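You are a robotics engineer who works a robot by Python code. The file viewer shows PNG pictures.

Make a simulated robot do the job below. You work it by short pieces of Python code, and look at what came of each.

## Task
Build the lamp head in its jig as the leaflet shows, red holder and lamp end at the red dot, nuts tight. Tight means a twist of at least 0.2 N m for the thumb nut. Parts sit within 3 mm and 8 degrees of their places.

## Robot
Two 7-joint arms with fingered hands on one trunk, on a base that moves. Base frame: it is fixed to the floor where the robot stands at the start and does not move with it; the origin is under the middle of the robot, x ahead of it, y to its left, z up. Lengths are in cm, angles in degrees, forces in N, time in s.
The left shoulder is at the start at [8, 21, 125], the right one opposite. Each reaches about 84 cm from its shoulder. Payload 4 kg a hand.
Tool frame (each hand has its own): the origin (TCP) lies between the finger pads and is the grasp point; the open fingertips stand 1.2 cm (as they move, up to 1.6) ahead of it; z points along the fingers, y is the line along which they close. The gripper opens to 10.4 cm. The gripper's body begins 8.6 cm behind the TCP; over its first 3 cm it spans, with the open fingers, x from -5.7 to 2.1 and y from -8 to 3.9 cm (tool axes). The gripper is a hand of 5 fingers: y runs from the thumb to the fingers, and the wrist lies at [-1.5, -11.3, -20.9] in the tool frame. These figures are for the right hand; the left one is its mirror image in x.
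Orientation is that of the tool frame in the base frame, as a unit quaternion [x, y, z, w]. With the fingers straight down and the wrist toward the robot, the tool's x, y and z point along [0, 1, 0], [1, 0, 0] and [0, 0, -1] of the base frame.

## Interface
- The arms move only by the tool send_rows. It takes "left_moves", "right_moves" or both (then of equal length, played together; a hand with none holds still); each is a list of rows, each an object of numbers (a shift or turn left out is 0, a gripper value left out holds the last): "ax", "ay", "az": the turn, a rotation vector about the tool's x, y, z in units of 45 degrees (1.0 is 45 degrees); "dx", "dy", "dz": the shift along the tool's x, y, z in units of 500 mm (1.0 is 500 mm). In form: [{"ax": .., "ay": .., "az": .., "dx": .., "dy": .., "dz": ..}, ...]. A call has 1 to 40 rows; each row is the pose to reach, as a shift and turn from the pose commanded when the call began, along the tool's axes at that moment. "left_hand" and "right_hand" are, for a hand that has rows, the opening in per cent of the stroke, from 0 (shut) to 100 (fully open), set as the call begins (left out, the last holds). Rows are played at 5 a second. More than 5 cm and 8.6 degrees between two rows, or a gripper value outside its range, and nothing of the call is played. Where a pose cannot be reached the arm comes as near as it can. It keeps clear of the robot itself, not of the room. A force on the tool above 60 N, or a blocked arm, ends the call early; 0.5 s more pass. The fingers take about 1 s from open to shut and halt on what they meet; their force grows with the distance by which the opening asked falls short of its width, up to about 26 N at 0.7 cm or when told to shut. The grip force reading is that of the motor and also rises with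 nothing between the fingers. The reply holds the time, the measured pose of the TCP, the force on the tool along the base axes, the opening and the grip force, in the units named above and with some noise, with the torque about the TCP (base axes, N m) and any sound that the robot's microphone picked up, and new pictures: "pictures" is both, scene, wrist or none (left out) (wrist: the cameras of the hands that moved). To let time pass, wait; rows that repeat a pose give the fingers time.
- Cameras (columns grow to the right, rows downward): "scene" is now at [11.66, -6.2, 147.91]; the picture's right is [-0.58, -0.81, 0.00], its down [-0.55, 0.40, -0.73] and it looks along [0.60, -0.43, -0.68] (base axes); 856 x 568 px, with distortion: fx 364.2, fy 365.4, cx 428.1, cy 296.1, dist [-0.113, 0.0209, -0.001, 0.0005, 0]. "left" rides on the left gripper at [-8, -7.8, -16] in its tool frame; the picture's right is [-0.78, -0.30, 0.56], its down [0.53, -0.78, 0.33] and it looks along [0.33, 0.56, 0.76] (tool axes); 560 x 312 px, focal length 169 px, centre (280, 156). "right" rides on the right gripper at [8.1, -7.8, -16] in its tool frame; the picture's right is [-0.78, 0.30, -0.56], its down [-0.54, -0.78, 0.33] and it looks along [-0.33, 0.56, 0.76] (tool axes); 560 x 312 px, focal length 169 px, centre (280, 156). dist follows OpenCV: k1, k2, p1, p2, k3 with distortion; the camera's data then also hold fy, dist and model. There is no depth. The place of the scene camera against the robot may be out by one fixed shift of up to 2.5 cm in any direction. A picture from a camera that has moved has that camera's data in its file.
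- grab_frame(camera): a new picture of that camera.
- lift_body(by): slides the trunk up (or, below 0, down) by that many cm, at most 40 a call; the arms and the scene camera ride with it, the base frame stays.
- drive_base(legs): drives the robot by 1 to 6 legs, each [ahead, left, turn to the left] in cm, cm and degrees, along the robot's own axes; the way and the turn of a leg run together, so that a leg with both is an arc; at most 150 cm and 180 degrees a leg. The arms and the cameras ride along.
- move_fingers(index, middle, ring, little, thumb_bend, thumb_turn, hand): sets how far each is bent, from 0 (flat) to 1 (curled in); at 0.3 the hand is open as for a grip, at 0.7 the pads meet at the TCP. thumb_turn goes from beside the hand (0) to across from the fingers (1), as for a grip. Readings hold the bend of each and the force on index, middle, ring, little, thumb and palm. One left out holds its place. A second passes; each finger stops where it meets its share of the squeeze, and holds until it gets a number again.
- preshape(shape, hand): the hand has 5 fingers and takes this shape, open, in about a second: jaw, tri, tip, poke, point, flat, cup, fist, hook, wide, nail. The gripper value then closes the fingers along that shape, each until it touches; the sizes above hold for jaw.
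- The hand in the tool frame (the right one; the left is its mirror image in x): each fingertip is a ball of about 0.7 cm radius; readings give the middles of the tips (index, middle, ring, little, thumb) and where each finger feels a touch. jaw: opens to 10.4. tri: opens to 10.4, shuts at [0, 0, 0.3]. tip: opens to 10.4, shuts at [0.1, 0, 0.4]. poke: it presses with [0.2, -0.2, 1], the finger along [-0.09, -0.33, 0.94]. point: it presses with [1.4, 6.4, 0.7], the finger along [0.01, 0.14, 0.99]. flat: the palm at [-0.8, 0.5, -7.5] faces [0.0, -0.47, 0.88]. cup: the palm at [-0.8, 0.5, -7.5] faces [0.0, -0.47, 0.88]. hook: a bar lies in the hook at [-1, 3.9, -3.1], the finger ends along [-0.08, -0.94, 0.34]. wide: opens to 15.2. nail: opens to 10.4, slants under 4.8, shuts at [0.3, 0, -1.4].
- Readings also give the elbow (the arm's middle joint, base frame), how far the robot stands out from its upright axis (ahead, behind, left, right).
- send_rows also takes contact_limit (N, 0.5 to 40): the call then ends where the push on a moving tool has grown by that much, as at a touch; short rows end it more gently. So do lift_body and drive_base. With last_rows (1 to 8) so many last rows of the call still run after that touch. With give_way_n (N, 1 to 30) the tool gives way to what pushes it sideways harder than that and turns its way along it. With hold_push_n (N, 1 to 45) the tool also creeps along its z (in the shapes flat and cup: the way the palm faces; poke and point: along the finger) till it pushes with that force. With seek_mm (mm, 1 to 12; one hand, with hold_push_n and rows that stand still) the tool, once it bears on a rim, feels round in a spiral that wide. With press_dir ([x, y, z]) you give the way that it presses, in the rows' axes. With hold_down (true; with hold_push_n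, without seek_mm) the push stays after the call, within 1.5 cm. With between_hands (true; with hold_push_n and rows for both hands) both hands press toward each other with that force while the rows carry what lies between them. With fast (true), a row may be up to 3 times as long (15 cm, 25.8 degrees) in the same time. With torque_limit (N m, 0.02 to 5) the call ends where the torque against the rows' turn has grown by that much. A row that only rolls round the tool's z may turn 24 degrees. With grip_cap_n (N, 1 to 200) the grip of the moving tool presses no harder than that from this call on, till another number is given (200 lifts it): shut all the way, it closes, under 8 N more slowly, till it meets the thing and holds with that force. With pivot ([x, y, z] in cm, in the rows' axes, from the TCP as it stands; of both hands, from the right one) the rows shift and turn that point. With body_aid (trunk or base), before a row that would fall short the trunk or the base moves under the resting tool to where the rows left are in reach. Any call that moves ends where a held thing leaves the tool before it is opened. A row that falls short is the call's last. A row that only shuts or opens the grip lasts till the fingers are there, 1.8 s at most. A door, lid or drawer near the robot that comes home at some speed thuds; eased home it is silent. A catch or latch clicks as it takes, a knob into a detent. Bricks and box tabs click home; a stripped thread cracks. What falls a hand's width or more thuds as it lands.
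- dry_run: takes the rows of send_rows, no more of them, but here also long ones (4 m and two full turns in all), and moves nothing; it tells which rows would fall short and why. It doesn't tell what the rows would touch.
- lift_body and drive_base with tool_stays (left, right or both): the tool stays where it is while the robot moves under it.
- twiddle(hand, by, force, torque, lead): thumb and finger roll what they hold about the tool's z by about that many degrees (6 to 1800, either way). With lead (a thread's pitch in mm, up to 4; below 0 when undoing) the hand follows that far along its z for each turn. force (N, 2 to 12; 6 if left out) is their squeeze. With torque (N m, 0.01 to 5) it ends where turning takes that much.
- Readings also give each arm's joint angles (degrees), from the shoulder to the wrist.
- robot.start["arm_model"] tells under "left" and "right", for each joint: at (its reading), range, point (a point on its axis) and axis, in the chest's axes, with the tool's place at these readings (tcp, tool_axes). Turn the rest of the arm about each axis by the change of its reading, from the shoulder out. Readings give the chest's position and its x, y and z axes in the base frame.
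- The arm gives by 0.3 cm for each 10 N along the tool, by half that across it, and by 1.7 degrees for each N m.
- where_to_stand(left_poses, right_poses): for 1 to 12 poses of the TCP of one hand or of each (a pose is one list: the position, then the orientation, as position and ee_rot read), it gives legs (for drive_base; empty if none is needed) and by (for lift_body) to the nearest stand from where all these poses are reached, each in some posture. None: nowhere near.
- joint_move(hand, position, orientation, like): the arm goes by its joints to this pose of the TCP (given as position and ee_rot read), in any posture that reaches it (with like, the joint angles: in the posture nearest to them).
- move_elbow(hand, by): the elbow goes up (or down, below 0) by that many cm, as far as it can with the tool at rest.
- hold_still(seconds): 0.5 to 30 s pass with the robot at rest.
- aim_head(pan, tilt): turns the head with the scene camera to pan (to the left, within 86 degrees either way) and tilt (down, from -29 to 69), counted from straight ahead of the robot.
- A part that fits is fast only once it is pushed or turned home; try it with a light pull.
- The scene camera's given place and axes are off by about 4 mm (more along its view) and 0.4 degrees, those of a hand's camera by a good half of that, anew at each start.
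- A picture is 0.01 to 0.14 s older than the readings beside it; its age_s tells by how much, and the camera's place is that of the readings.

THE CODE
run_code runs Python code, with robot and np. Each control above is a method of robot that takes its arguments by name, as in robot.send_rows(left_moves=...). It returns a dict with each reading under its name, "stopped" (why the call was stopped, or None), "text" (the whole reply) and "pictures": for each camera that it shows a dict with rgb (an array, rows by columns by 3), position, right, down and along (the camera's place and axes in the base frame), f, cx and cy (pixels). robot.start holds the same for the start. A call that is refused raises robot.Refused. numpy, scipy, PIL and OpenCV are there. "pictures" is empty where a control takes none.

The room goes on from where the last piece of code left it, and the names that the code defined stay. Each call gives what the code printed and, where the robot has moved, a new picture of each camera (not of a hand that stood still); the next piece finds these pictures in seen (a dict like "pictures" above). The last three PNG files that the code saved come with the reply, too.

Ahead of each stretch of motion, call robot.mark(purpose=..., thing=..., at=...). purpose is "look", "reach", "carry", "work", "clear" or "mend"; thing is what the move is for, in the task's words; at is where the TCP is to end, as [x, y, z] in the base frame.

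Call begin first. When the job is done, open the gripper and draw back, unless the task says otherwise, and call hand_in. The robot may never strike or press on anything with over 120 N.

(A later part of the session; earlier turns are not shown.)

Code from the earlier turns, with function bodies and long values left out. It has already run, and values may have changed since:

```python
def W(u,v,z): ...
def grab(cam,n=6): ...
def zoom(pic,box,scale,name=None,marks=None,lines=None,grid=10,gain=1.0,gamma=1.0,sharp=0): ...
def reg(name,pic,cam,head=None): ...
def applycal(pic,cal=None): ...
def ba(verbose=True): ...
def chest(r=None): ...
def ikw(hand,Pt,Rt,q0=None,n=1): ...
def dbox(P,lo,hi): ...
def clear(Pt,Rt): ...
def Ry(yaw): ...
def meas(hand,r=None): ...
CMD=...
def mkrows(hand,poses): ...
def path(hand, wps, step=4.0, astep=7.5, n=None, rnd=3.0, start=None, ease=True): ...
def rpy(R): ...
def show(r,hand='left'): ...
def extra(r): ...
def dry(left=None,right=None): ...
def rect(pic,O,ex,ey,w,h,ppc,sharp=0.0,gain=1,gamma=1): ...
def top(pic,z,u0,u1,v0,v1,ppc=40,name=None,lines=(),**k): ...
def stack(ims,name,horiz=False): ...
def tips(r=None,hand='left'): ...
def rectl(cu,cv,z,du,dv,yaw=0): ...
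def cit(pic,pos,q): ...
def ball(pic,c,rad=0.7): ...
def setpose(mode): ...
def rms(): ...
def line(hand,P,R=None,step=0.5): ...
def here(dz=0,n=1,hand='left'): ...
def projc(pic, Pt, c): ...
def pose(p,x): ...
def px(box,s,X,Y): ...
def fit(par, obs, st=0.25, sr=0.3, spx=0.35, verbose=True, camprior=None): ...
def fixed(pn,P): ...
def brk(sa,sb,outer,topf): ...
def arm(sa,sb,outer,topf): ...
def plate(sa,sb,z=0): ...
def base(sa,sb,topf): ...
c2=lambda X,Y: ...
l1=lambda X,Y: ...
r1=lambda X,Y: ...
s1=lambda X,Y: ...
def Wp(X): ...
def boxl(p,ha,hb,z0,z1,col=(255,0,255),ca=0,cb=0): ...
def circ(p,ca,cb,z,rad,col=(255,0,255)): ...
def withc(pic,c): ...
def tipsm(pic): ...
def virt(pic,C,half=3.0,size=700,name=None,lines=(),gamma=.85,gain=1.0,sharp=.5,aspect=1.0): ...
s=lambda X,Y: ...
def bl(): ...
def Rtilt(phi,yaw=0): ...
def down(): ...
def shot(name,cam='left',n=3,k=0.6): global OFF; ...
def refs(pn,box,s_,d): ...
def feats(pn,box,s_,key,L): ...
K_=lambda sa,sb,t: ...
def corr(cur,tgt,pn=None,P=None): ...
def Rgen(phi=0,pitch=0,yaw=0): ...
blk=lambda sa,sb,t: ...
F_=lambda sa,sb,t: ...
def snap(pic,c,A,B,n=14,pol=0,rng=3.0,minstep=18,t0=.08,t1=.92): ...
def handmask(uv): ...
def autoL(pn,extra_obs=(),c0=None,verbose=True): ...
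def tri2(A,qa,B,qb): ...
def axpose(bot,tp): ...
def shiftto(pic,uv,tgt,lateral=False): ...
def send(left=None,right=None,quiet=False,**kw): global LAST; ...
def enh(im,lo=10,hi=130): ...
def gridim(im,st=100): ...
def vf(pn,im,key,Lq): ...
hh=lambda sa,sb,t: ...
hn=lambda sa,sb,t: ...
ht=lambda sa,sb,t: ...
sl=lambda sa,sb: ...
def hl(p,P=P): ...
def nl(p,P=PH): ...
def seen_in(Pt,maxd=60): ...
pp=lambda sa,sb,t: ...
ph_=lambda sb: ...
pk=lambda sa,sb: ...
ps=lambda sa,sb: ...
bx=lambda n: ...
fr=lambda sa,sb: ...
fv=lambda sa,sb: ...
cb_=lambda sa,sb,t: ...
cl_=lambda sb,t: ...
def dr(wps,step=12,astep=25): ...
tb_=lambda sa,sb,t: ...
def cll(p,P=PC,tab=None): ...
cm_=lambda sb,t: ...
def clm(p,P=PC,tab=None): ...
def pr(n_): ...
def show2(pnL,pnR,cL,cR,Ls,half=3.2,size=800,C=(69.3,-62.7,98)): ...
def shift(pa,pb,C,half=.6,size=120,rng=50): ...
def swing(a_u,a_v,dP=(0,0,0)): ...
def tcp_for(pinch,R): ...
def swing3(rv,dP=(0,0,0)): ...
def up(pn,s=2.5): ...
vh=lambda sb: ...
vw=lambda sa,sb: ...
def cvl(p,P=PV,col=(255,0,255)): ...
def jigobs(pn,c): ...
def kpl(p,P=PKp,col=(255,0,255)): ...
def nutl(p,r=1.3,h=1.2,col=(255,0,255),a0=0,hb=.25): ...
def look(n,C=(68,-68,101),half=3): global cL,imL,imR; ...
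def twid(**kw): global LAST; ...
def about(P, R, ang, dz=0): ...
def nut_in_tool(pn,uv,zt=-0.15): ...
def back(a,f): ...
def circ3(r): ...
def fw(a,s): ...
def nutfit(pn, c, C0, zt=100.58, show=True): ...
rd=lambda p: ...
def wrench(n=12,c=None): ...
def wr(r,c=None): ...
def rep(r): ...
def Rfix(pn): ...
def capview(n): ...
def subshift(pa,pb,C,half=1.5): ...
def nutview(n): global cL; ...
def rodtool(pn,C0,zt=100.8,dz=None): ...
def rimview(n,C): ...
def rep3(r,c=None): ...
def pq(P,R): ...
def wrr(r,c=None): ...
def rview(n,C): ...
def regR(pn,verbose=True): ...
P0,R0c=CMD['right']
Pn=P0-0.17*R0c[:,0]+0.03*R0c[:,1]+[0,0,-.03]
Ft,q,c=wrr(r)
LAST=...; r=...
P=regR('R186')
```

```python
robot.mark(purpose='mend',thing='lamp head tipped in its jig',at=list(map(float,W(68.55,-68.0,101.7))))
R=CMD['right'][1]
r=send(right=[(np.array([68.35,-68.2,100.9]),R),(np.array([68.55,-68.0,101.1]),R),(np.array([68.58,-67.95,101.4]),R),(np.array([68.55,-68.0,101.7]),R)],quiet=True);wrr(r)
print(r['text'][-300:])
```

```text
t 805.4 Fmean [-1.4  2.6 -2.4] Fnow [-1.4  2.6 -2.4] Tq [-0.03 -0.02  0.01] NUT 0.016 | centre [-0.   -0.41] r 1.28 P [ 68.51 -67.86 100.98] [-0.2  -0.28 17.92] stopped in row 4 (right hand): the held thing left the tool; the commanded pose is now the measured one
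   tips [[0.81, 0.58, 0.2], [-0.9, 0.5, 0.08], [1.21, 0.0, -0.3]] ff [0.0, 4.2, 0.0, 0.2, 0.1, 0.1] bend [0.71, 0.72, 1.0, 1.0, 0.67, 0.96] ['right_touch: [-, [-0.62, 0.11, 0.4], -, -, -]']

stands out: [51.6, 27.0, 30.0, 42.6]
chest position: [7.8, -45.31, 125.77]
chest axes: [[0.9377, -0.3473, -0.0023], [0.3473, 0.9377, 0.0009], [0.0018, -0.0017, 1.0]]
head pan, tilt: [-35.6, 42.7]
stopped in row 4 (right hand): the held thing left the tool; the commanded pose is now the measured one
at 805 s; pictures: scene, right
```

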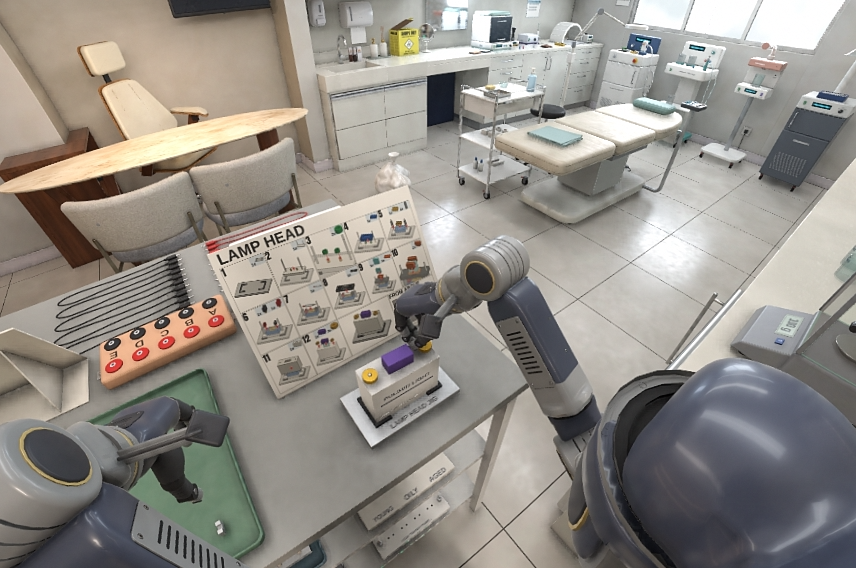

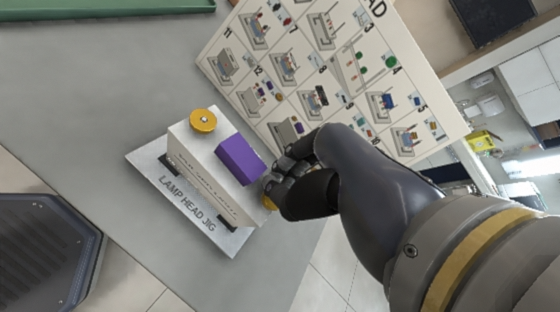

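```python
r=robot.move_fingers(hand='right',index=0.6,middle=0.6);LAST=r;wrr(r)
R=Ry(18)
robot.mark(purpose='reach',thing='right thumb nut',at=list(map(float,W(68.2,-68.55,101.9))))
r=send(right=[(np.array([68.5,-67.9,101.5]),R),(np.array([68.45,-68.0,101.9]),R)],quiet=True);wrr(r)
```

```text
t 806.7 Fmean [ 0.2  0.8 -1.3] Fnow [ 0.2  0.3 -0.1] Tq [0.01 0.02 0.02] NUT 0.022 | centre [-0.05  0.81] r 1.35 P [ 68.41 -67.92 100.92] [ 0.    0.   17.92] None
   tips [[0.62, 1.99, 0.4], [-0.77, 1.96, 0.11], [1.12, 0.13, -0.31]] ff [0.0, 0.0, 0.0, 0.0, 0.1, 0.2] bend [0.6, 0.61, 1.0, 1.0, 0.79, 0.97] []
t 807.7 Fmean [ 0.6 -0.3 -0.2] Fnow [ 0.6 -0.3 -0.2] Tq [ 0.02  0.01 -0.02] NUT -0.015 | centre [-0.27  0.96] r 1.36 P [ 68.37 -68.01 101.91] [ 0.36  0.31 18.08] None
   tips [[0.62, 1.99, 0.4], [-1.11, 2.03, 0.33], [0.85, 0.18, -0.31]] ff [0.1, 0.1, 0.1, 0.0, 0.0, 0.1] bend [0.6, 0.6, 1.0, 1.0, 0.79, 0.99] []
at 808 s; pictures: scene, right
```

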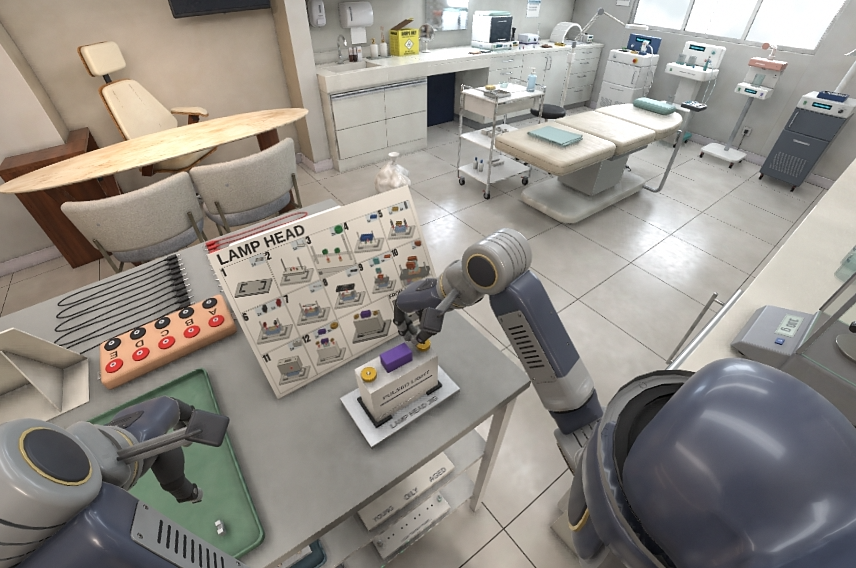

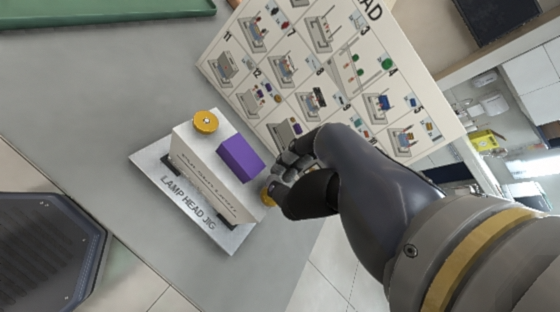

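```python
R=Ry(18)
r=send(right=[(np.array([68.35,-68.2,101.9]),R),(np.array([68.25,-68.45,101.85]),R),(np.array([68.2,-68.55,101.7]),R)],right_hand=36,quiet=True);wrr(r);print(r['right_shape'],r['right_grip_width'])
rview(187,(68.0,-68.25,101.0))
P=regR('R187');print(P)
```

```text
t 808.5 Fmean [ 0.4  1.2 -0.7] Fnow [ 0.4  1.2 -0.7] Tq [-0.   -0.03  0.02] NUT 0.02 | centre [0.04 0.05] r 2.67 P [ 68.21 -68.57 101.85] [ 0.36  0.31 18.08] None
   tips [[0.83, 2.6, 0.43], [-0.84, 2.57, 0.38], [-0.02, -2.61, 0.32]] ff [0.1, 0.0, 0.0, 0.0, 0.1, 0.1] bend [0.55, 0.56, 0.96, 0.96, 0.56, 1.0] []
tri 3.49
rod [ 68.08 -68.5  100.8 ] in tool raw [ 0.06 -0.08  1.  ] less mirrored bias [0.13 0.04] tcp [ 68.18 -68.53 101.8 ] cmd [ 68.2  -68.55 101.7 ]
V [ 68.09 -62.61  91.11   0.17  -0.19  -1.09] +- [0.03 0.04 0.04 0.24 0.23 0.19]
K [ 68.01 -62.7   99.64  -0.16  -0.34  -3.07] +- [0.05 0.07 0.06 1.27 0.55 0.69]
@R187 [ 0.19  0.08 -0.33  0.02  0.27  0.11] +- [0.1  0.11 0.04 0.19 0.2  0.12]
res [('R187', 0.1), ('R187', 0.1), ('R187', 0.2), ('R187', 0.2), ('R187', 0.0), ('R187', 0.1), ('R187', 0.2), ('R187', 0.3), ('R187', 0.3), ('R187', 0.2), ('R187', 0.0), ('R187', 0.2), ('R187', 0.1), ('R187', 0.1)]
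{'V': array([ 68.09, -62.61,  91.11,   0.17,  -0.19,  -1.09]), 'K': array([ 68.01, -62.7 ,  99.64,  -0.16,  -0.34,  -3.07]), '@R187': array([ 0.19,  0.08, -0.33,  0.02,  0.27,  0.11])}
at 809 s; pictures: scene, right, a.png
```

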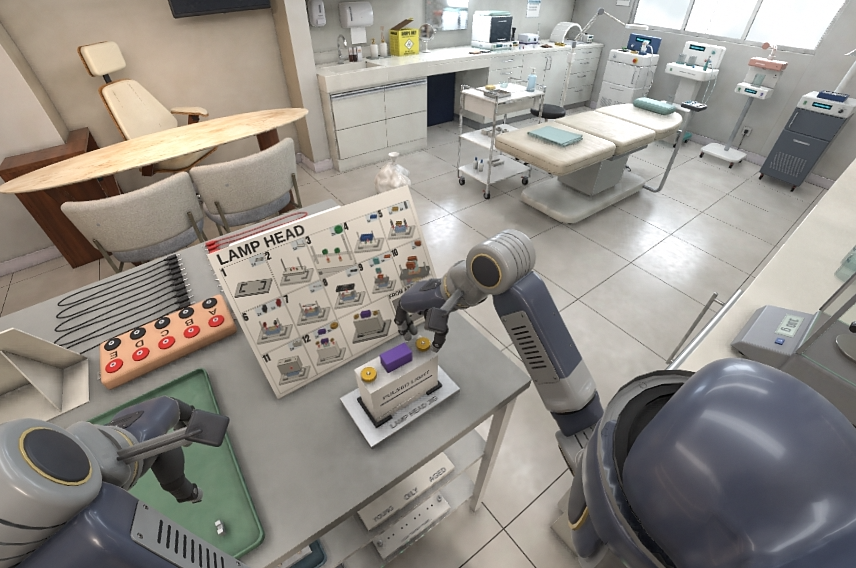

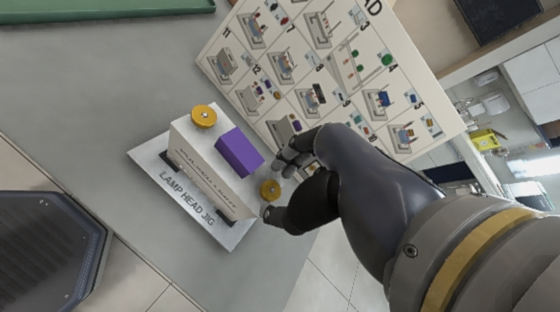

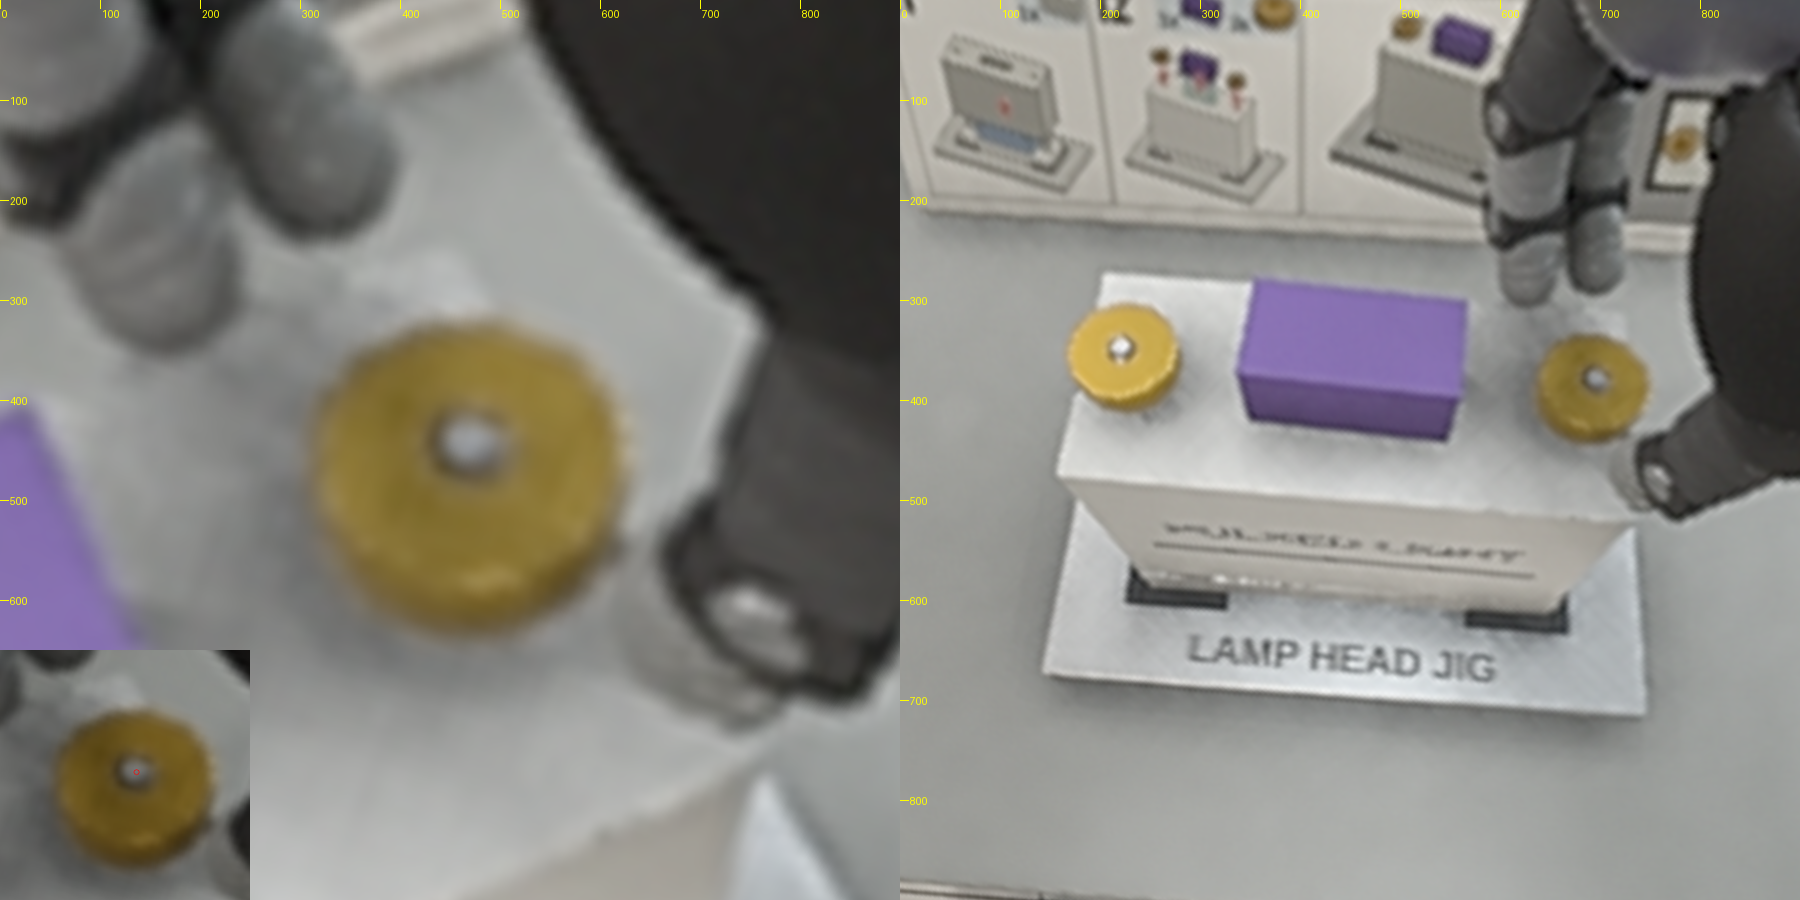

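```python
R=Ry(18);G=np.array([68.08,-68.57,100.78])
robot.mark(purpose='reach',thing='right thumb nut',at=list(map(float,W(*G))))
r=send(right=[(G+[0.04,0,0.45],R),(G+[0,0,.1],R),(G,R)],quiet=True);wrr(r)
r=send(right=here(0,1,'right'),right_hand=0,grip_cap_n=200,quiet=True);wrr(r);print(r['right_grip_force'],r['right_grip_width'])
```

```text
t 809.5 Fmean [-0.1 -0.5 -0.4] Fnow [-0.1 -0.5 -0.4] Tq [-0.02  0.03 -0.02] NUT -0.02 | centre [0.04 0.04] r 2.68 P [ 67.94 -68.62 100.75] [ 0.36  0.31 18.08] None
   tips [[0.83, 2.6, 0.43], [-0.84, 2.57, 0.38], [-0.04, -2.63, 0.27]] ff [0.0, 0.5, 0.0, 0.1, 0.0, 0.1] bend [0.55, 0.56, 0.95, 0.96, 0.56, 1.0] ['right_touch: [-, [-1.29, 2.39, 1.14], -, -, -]']
t 811.7 Fmean [ 0.3 -0.2 -0. ] Fnow [ 1.5 -0.7  0.5] Tq [-0.04  0.07  0.01] NUT 0.009 | centre [-0.02 -0.02] r 1.72 P [ 67.93 -68.6  100.73] [ 0.43  0.4  18.08] None
   tips [[0.89, 1.44, 0.39], [-0.94, 1.44, 0.44], [0.1, -1.74, 0.25]] ff [7.7, 9.1, 0.1, 0.0, 16.7, 0.0] bend [0.64, 0.64, 1.0, 1.0, 0.63, 1.0] ['right_touch: [[0.77, 1.13, 0.45], [-0.85, 1.07, 0.34], -, -, [0.01, -1.22, 0.27]]']
18.1 1.6
at 812 s; pictures: scene, right
```

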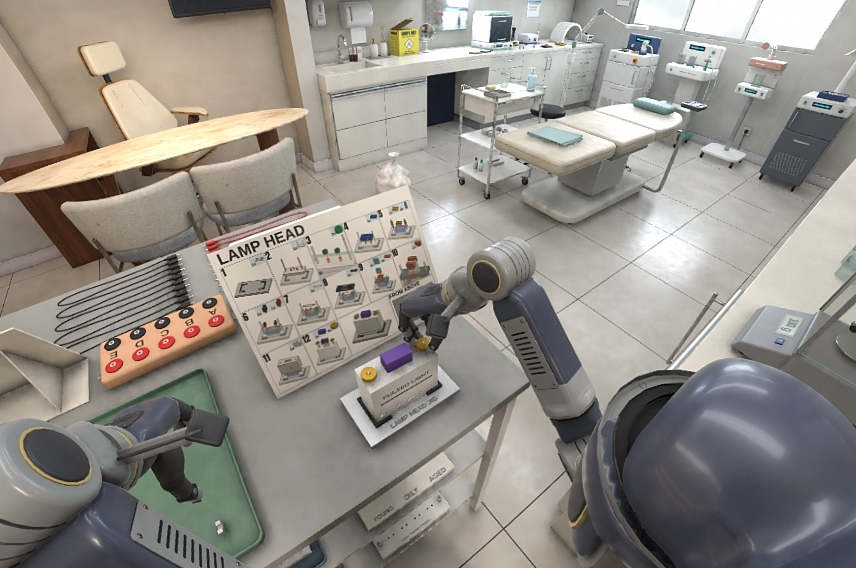

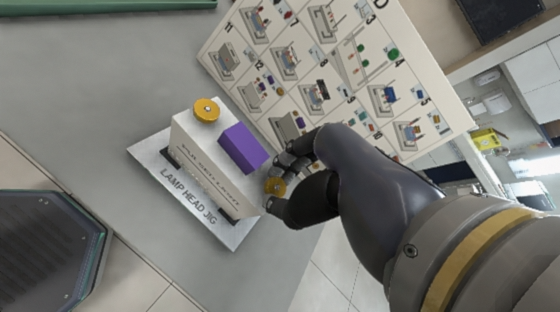

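```python
robot.mark(purpose='work',thing='right thumb nut',at=list(map(float,W(*G))))
AX=np.array([0.0,0.0,0]);P0,R0=CMD['right']
r=send(right=[about(P0,R0,a) for a in (3,7,11,12,12)],quiet=True);wrr(r);print(r['right_grip_force'],r['right_grip_width'])
```

```text
t 813.0 Fmean [-0.4 -0.7  2.1] Fnow [-0.4 -0.7  2.1] Tq [-0.02  0.01  0.1 ] NUT 0.101 | centre [0.14 0.07] r 1.67 P [ 68.02 -68.76 100.86] [0.26 0.37 6.3 ] None
   tips [[1.12, 1.43, 0.35], [-0.9, 1.38, 0.33], [0.02, -1.6, 0.13]] ff [14.5, 17.3, 0.1, 0.0, 22.8, 0.1] bend [0.64, 0.65, 1.0, 1.0, 0.63, 1.0] ['right_touch: [[0.84, 1.11, 0.38], [-0.59, 1.23, 0.4], -, -, [-0.07, -1.14, 0.14]]']
26.0 1.37
at 813 s; pictures: scene, right
```

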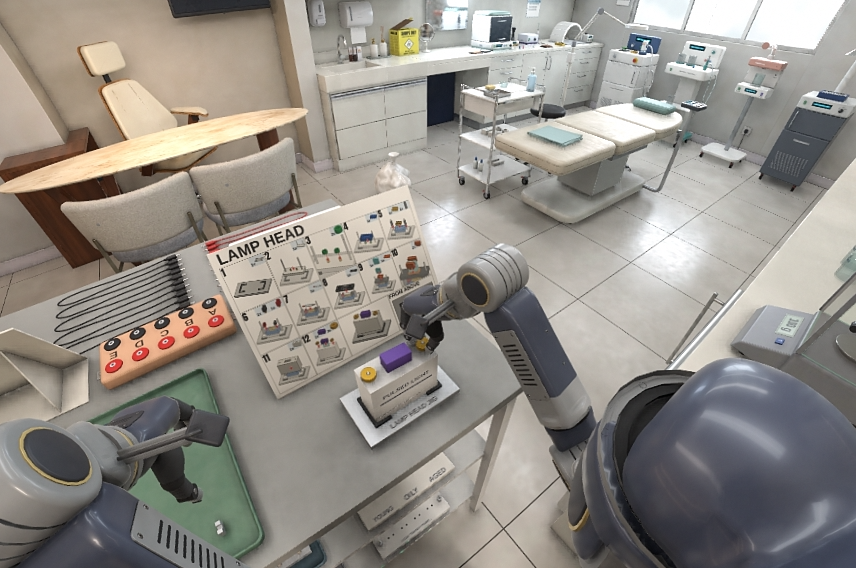

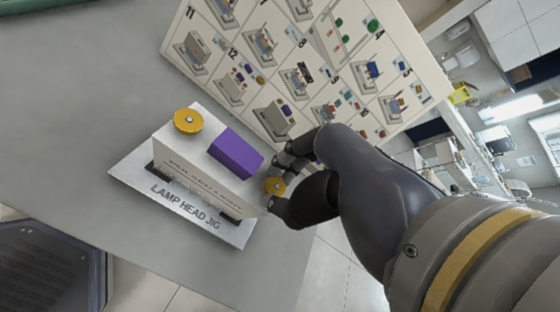

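```python
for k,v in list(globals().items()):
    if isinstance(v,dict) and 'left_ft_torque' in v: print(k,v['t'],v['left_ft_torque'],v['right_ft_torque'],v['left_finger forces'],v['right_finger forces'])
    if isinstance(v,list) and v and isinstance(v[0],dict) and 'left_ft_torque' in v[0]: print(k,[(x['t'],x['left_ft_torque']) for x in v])
r=robot.hold_still(0.5);LAST=r;wrr(r)
r=robot.hold_still(0.5);LAST=r;wrr(r)
```

```text
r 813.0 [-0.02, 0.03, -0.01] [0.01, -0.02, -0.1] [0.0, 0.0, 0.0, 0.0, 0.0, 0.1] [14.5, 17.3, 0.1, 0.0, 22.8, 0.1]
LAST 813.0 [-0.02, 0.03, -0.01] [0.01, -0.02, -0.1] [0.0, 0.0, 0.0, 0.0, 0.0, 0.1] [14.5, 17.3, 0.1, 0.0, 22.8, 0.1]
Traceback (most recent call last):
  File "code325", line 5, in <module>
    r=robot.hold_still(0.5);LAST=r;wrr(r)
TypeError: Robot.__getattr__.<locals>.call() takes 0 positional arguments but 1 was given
at 813 s; pictures: none, as the robot has not moved
```

```python
r=robot.hold_still(seconds=0.5);LAST=r;wrr(r)
r=robot.hold_still(seconds=0.5);LAST=r;wrr(r)
print([k for k in r if 'torque' in k or 'mean' in k])
```

```text
t 813.5 Fmean [-1.8 -0.3  1.4] Fnow [-1.4 -0.3  1.9] Tq [-0.05 -0.02  0.09] NUT 0.089 | centre [0.14 0.07] r 1.67 P [ 68.02 -68.74 100.86] [0.26 0.37 6.3 ] None
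   tips [[1.12, 1.43, 0.35], [-0.9, 1.38, 0.33], [0.02, -1.6, 0.13]] ff [14.1, 17.3, 0.1, 0.0, 22.9, 0.0] bend [0.65, 0.65, 1.0, 1.0, 0.63, 1.0] ['right_touch: [[0.81, 1.12, 0.4], [-0.58, 1.25, 0.39], -, -, [-0.12, -1.06, 0.15]]']
t 814.0 Fmean [-2.  -0.1  1.5] Fnow [-2.   0.3  2.1] Tq [-0.06  0.    0.01] NUT 0.009 | centre [0.05 0.04] r 1.64 P [ 68.03 -68.73 100.86] [0.26 0.37 6.3 ] None
   tips [[1.0, 1.38, 0.42], [-0.9, 1.38, 0.33], [0.02, -1.6, 0.13]] ff [15.4, 18.0, 0.0, 0.1, 22.8, 0.0] bend [0.64, 0.65, 1.0, 1.0, 0.63, 1.0] ['right_touch: [[0.8, 1.09, 0.47], [-0.57, 1.25, 0.36], -, -, [0.01, -1.07, 0.18]]']
['left_mean force', 'left_ft_torque', 'right_mean force', 'right_ft_torque']
at 814 s; pictures: scene
```

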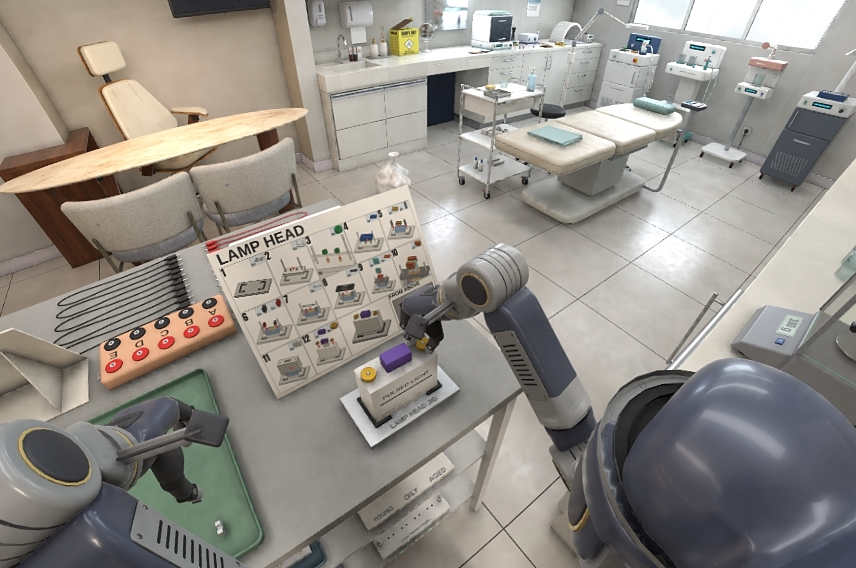

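```python
r=send(right=[about(P0,R0,a) for a in (16,21,25,26,26)],quiet=True);wrr(r);print(r['right_grip_force'],r['right_grip_width'])
r=robot.hold_still(seconds=0.5);LAST=r;wrr(r)
```

```text
t 815.3 Fmean [3.2 0.7 1.5] Fnow [3.2 0.7 1.5] Tq [-0.08  0.   -0.17] NUT -0.168 | centre [-0.16  0.01] r 1.62 P [ 68.14 -68.33 100.78] [-0.03  0.16 -7.47] None
   tips [[0.86, 1.27, 0.36], [-0.83, 1.49, 0.36], [-0.28, -1.61, 0.2]] ff [20.8, 16.0, 0.0, 0.0, 23.7, 0.1] bend [0.65, 0.64, 1.0, 1.0, 0.63, 1.0] ['right_touch: [[0.56, 1.04, 0.37], [-0.67, 1.22, 0.43], -, -, [-0.34, -1.1, 0.21]]']
25.9 1.3
t 815.8 Fmean [2.4 0.4 1.6] Fnow [2.1 0.3 0.7] Tq [-0.03  0.03 -0.16] NUT -0.16 | centre [-0.06  0.01] r 1.67 P [ 68.13 -68.39 100.78] [ 0.04  0.25 -7.47] None
   tips [[0.96, 1.33, 0.41], [-0.83, 1.49, 0.36], [-0.09, -1.66, 0.37]] ff [18.3, 13.5, 0.0, 0.0, 23.1, 0.0] bend [0.66, 0.64, 1.0, 1.0, 0.63, 1.0] ['right_touch: [[0.68, 0.95, 0.31], [-0.61, 1.28, 0.41], -, -, [-0.08, -1.09, 0.26]]']
at 816 s; pictures: scene, right
```

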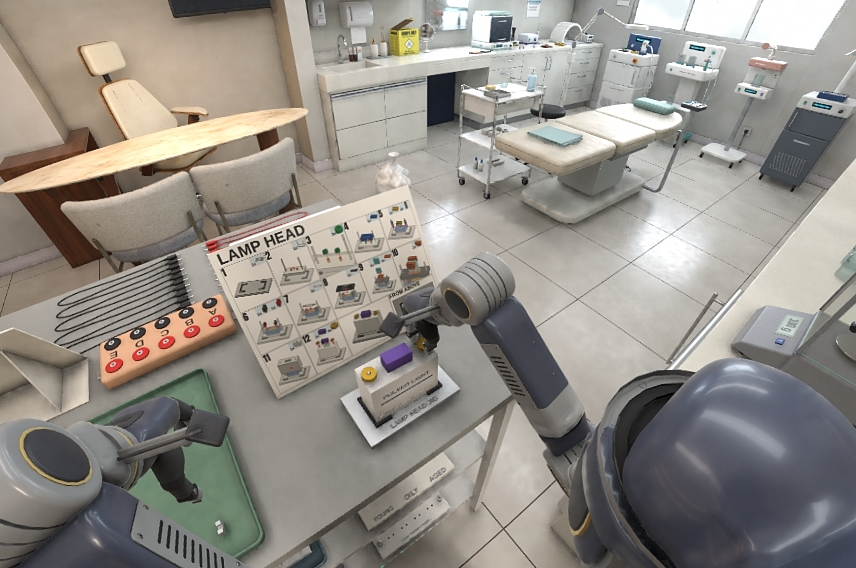

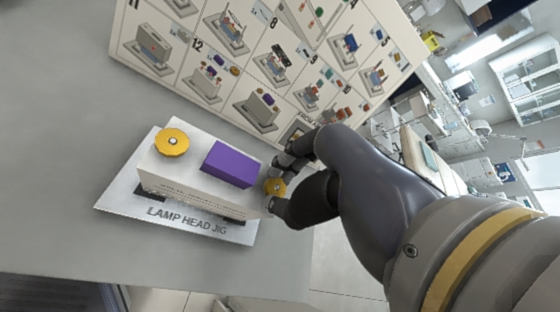

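```python
def creep(angs,goal=0.26,fmax=6.0):
    out=[];a0=angs[0]
    for a in angs[1:]:
        r=send(right=[about(P0,R0,a)]*3,quiet=True);print('ang',a);F,q,c=wrr(r);out.append((a,-q))
        if -q>=goal or abs(F[0])>fmax or abs(F[1])>3 or r['stopped'] or r['right_finger forces'][4]<15: break
    return out
o=creep([26,30,34,38])
```

```text
ang 30
t 816.5 Fmean [ 2.1 -0.   1.9] Fnow [4.5 0.6 1.6] Tq [-0.01  0.03 -0.29] NUT -0.29 | centre [-0.08  0.  ] r 1.66 P [ 68.1  -68.34 100.79] [  0.26   0.38 -11.22] None
   tips [[0.93, 1.33, 0.29], [-0.83, 1.49, 0.36], [-0.09, -1.66, 0.37]] ff [22.2, 15.4, 0.0, 0.0, 24.9, 0.0] bend [0.66, 0.64, 1.0, 1.0, 0.63, 1.0] ['right_touch: [[0.52, 1.11, 0.37], [-0.6, 1.15, 0.41], -, -, [-0.16, -1.08, 0.21]]']
at 817 s; pictures: scene, right
```

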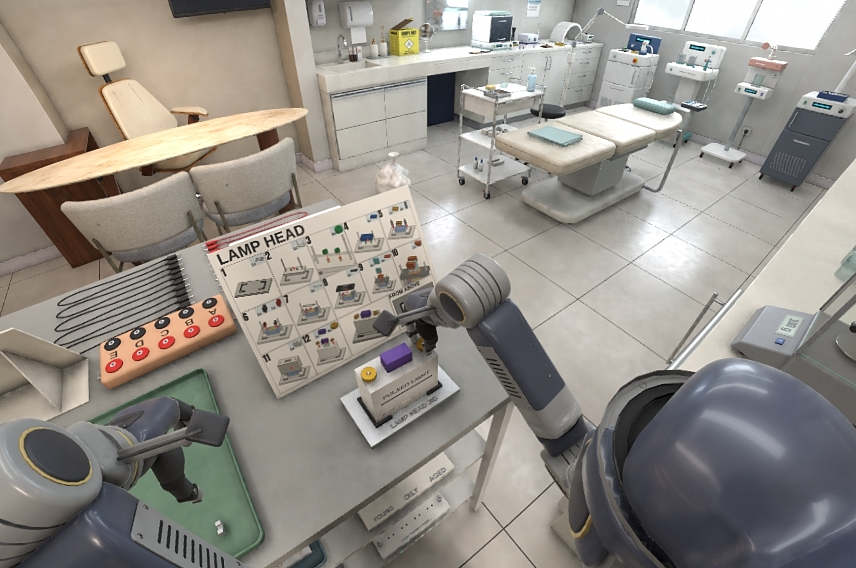

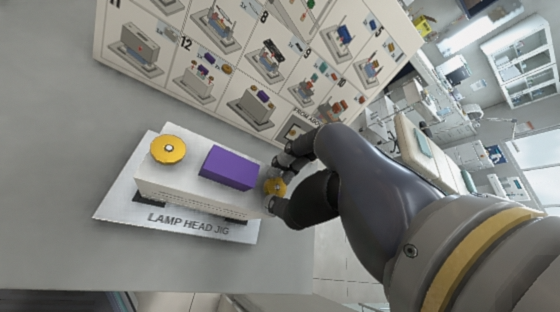

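```python
for i in range(2):
    r=robot.hold_still(seconds=0.5);LAST=r;wrr(r)
```

```text
t 817.0 Fmean [3.4 0.4 1.7] Fnow [3.5 0.7 2.2] Tq [-0.01  0.03 -0.27] NUT -0.269 | centre [-0.16  0.01] r 1.62 P [ 68.12 -68.3  100.8 ] [  0.26   0.38 -11.22] None
   tips [[0.8, 1.32, 0.4], [-0.83, 1.49, 0.36], [0.03, -1.6, 0.28]] ff [24.4, 16.8, 0.0, 0.1, 25.1, 0.1] bend [0.65, 0.64, 1.0, 1.0, 0.63, 1.0] ['right_touch: [[0.47, 1.07, 0.34], [-0.71, 1.19, 0.43], -, -, [0.02, -1.22, 0.32]]']
t 817.5 Fmean [3.4 0.5 2. ] Fnow [3.4 0.8 2. ] Tq [ 0.   -0.   -0.28] NUT -0.279 | centre [-0.16  0.01] r 1.62 P [ 68.12 -68.3  100.81] [  0.26   0.38 -11.07] None
   tips [[0.8, 1.32, 0.4], [-0.83, 1.49, 0.36], [0.03, -1.6, 0.28]] ff [24.3, 16.9, 0.0, 0.0, 25.1, 0.0] bend [0.65, 0.64, 1.0, 1.0, 0.63, 1.0] ['right_touch: [[0.51, 1.1, 0.38], [-0.75, 1.21, 0.43], -, -, [0.03, -1.21, 0.28]]']
at 818 s; pictures: scene
```

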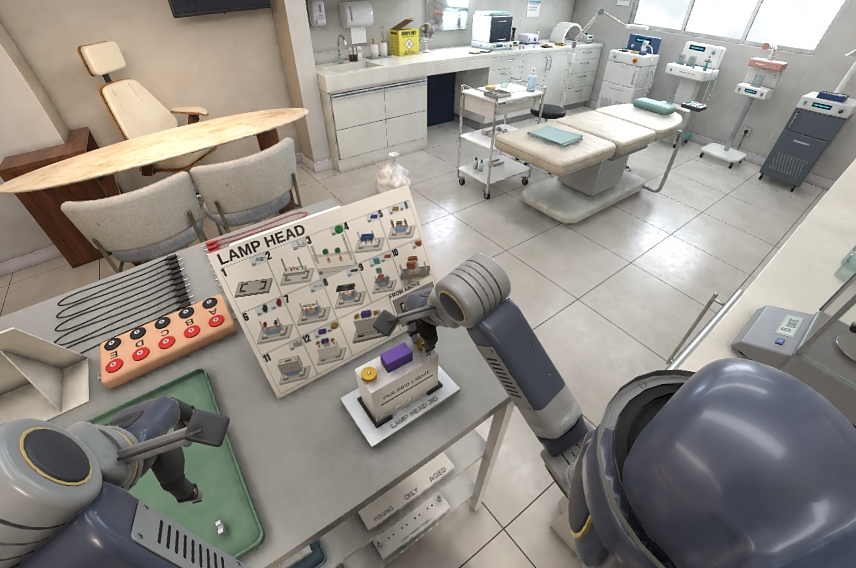

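```python
Pc,Rc_=CMD['right']
robot.mark(purpose='reach',thing='left thumb nut',at=list(map(float,W(68.25,-57.6,101.9))))
R=Ry(20)
ps=[(Pc+[0,0.1,0],Rc_),(Pc+[0,0.2,0],Rc_),(Pc+[0,0.2,0.3],Rc_)]
ps+=path('right',[((68.08,-68.4,104.2),Ry(-8)),((68.25,-57.6,104.2),Ry(18)),((68.25,-57.6,101.9),R)],step=2.5,astep=6,rnd=1.2,start=ps[-1])
print(len(ps),np.array([p[0] for p in ps]).round(1).tolist())
d=robot.dry_run(right_moves=mkrows('right',ps));print(d['text'][:400])
```

```text
11 [[68.1, -68.5, 100.8], [68.1, -68.4, 100.8], [68.1, -68.4, 101.1], [68.1, -68.4, 102.3], [68.1, -67.7, 104.2], [68.1, -65.3, 104.2], [68.2, -62.9, 104.2], [68.2, -60.6, 104.2], [68.2, -58.2, 104.2], [68.2, -57.6, 102.7], [68.2, -57.6, 101.9]]
every row is in reach
right fingertips at the last pose, as now bent (base frame): [[46.1, -76.4, 101.6], [46.2, -78.1, 101.5], [44.4, -79.8, 108.5], [44.2, -80.9, 108.9], [43.1, -77.2, 101.7]]
at 818 s; pictures: scene
```

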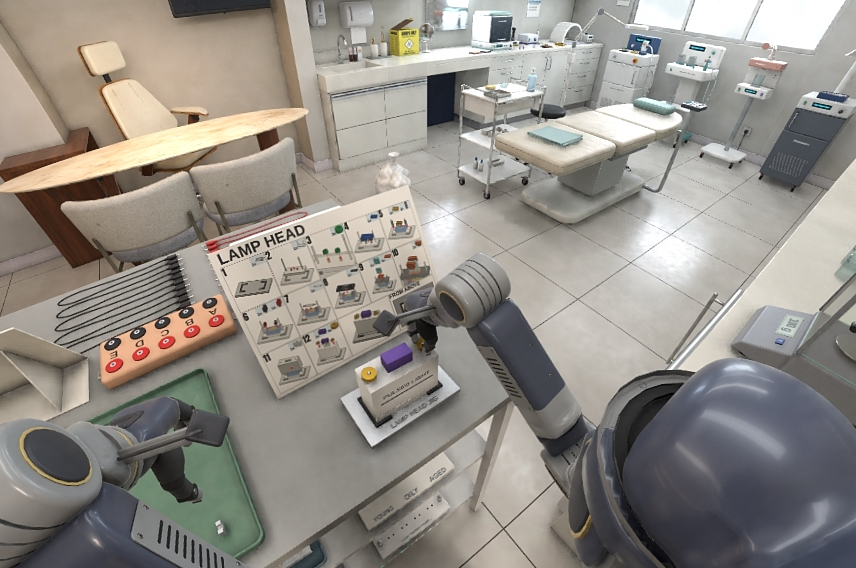

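```python
robot.mark(purpose='clear',thing='right thumb nut',at=list(map(float,W(*Pc))))
r=send(right=here(0,1,'right'),right_hand=36,quiet=True);wrr(r)
if max(r['right_finger forces'])<2:
    robot.mark(purpose='reach',thing='left thumb nut',at=list(map(float,W(68.25,-57.6,101.9))))
    ps=path('right',[((68.08,-68.5,104.2),Ry(-8)),((68.25,-57.6,104.2),Ry(18)),((68.25,-57.6,101.9),R)],step=2.2,astep=6,rnd=1.2)
    r=send(right=ps,quiet=True);wrr(r)
    rview(188,(68.15,-57.5,101.0))
```

```text
t 819.9 Fmean [ 0.3 -0.3  0.3] Fnow [-0.3  0.3  0.4] Tq [ 0.03 -0.02 -0.05] NUT -0.05 | centre [-0.19  0.05] r 2.72 P [ 68.16 -68.33 100.8 ] [  0.24   0.54 -10.71] None
   tips [[0.9, 2.54, 0.39], [-0.94, 2.66, 0.39], [-0.01, -2.66, 0.35]] ff [0.0, 0.1, 0.1, 0.0, 0.1, 0.0] bend [0.56, 0.55, 0.96, 0.97, 0.56, 1.0] []
t 822.2 Fmean [ 0.  -0.5 -0.3] Fnow [ 0.  -0.5 -0.3] Tq [-0.01  0.02  0.01] NUT 0.009 | centre [-0.19  0.05] r 2.72 P [ 68.17 -57.52 102.12] [ 0.13  0.19 20.19] None
   tips [[0.9, 2.54, 0.39], [-0.94, 2.66, 0.39], [-0.01, -2.66, 0.35]] ff [0.0, 0.0, 0.0, 0.1, 0.0, 0.0] bend [0.56, 0.55, 0.95, 0.97, 0.56, 1.0] []
rod [ 68.07 -57.39 100.8 ] in tool raw [ 0.12 -0.05  1.2 ] less mirrored bias [0.19 0.07] tcp [ 68.17 -57.48 102.  ] cmd [ 68.25 -57.6  101.9 ]
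at 822 s; pictures: scene, right, a.png
```

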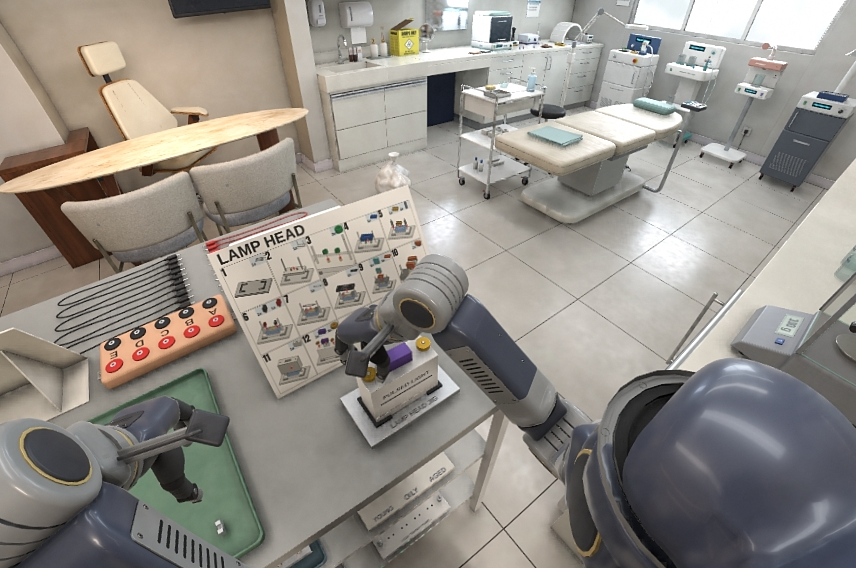

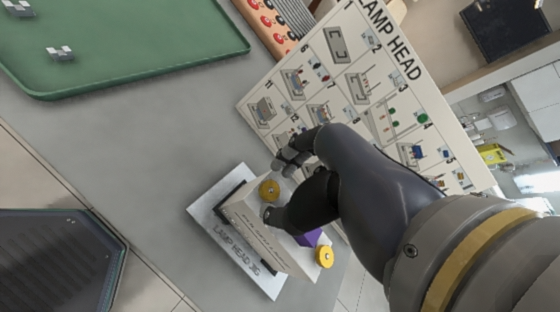

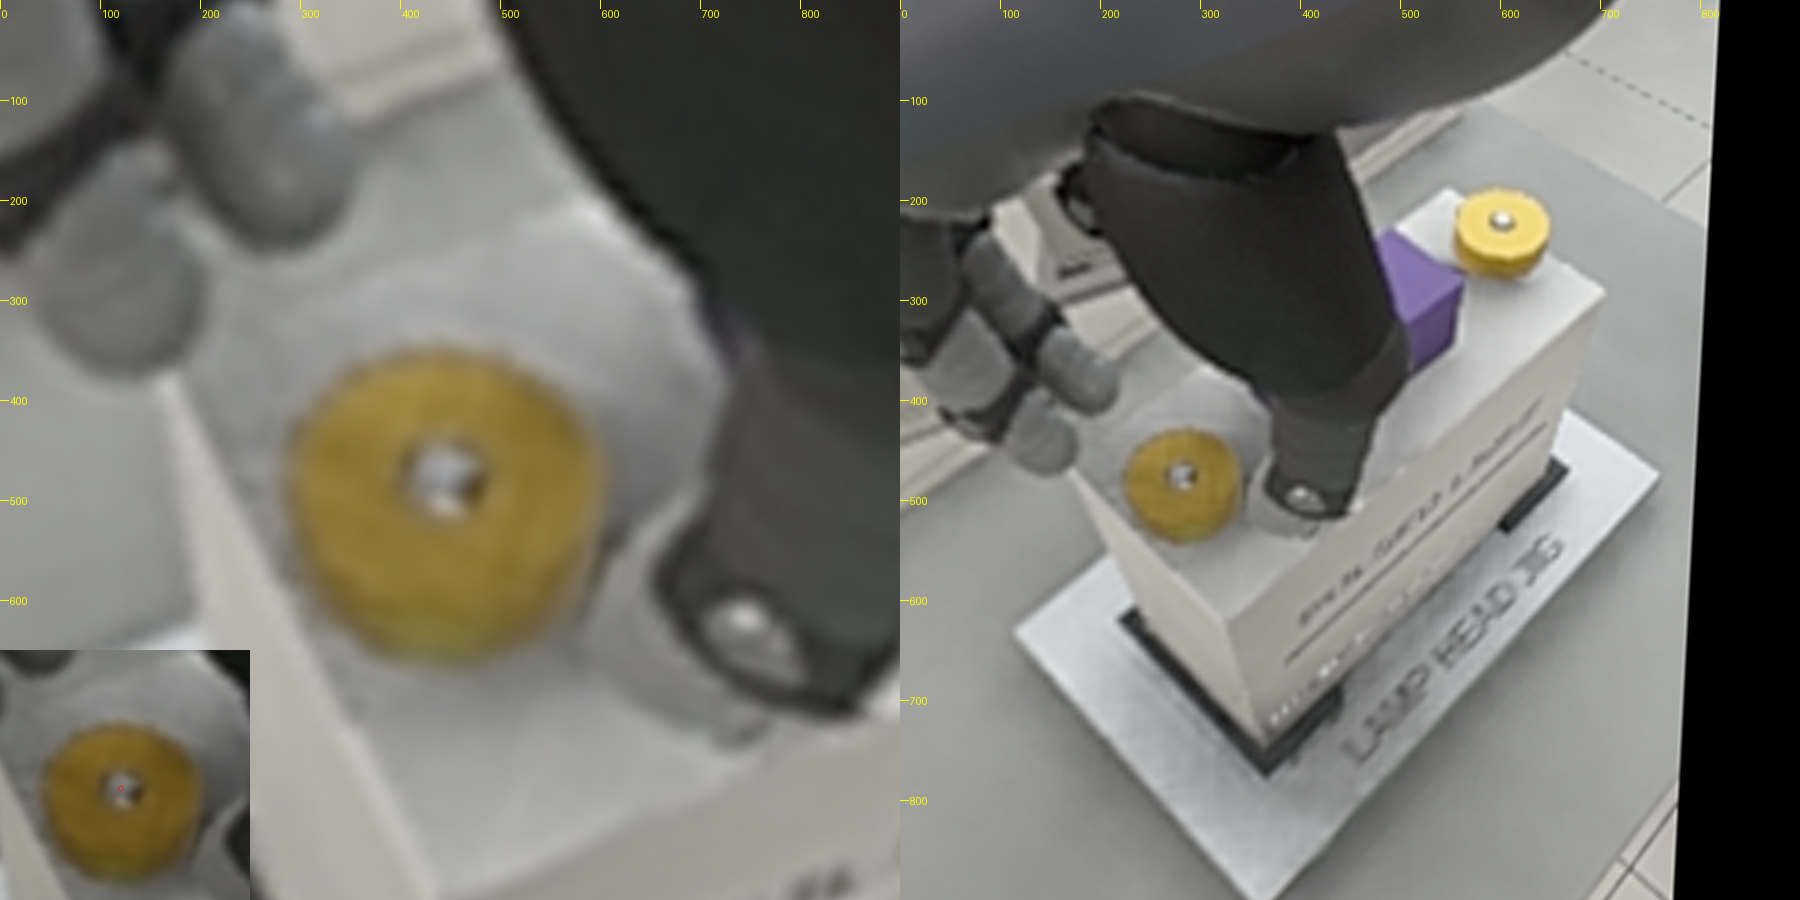

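```python
G=np.array([68.07,-57.54,100.76])
robot.mark(purpose='reach',thing='left thumb nut',at=list(map(float,W(*G))))
r=send(right=[(G+[0.06,0,0.55],R),(G+[0,0,.15],R),(G,R)],quiet=True);wrr(r)
rview(189,(68.1,-57.4,101.0))
```

```text
t 823.1 Fmean [0.9 0.4 0.1] Fnow [0.9 0.4 0.1] Tq [-0.02  0.01 -0.  ] NUT 0.001 | centre [-0.19  0.05] r 2.72 P [ 67.9  -57.49 100.81] [ 0.13  0.19 20.19] None
   tips [[0.9, 2.54, 0.39], [-0.94, 2.66, 0.39], [-0.01, -2.66, 0.35]] ff [0.0, 0.1, 0.1, 0.1, 0.0, 0.1] bend [0.56, 0.55, 0.95, 0.97, 0.56, 1.0] []
rod [ 68.   -57.36 100.8 ] in tool raw [0.11 0.07 0.03] less mirrored bias [0.18 0.19] tcp [ 67.97 -57.5  100.83] cmd [ 68.07 -57.54 100.76]
at 823 s; pictures: scene, right, a.png
```

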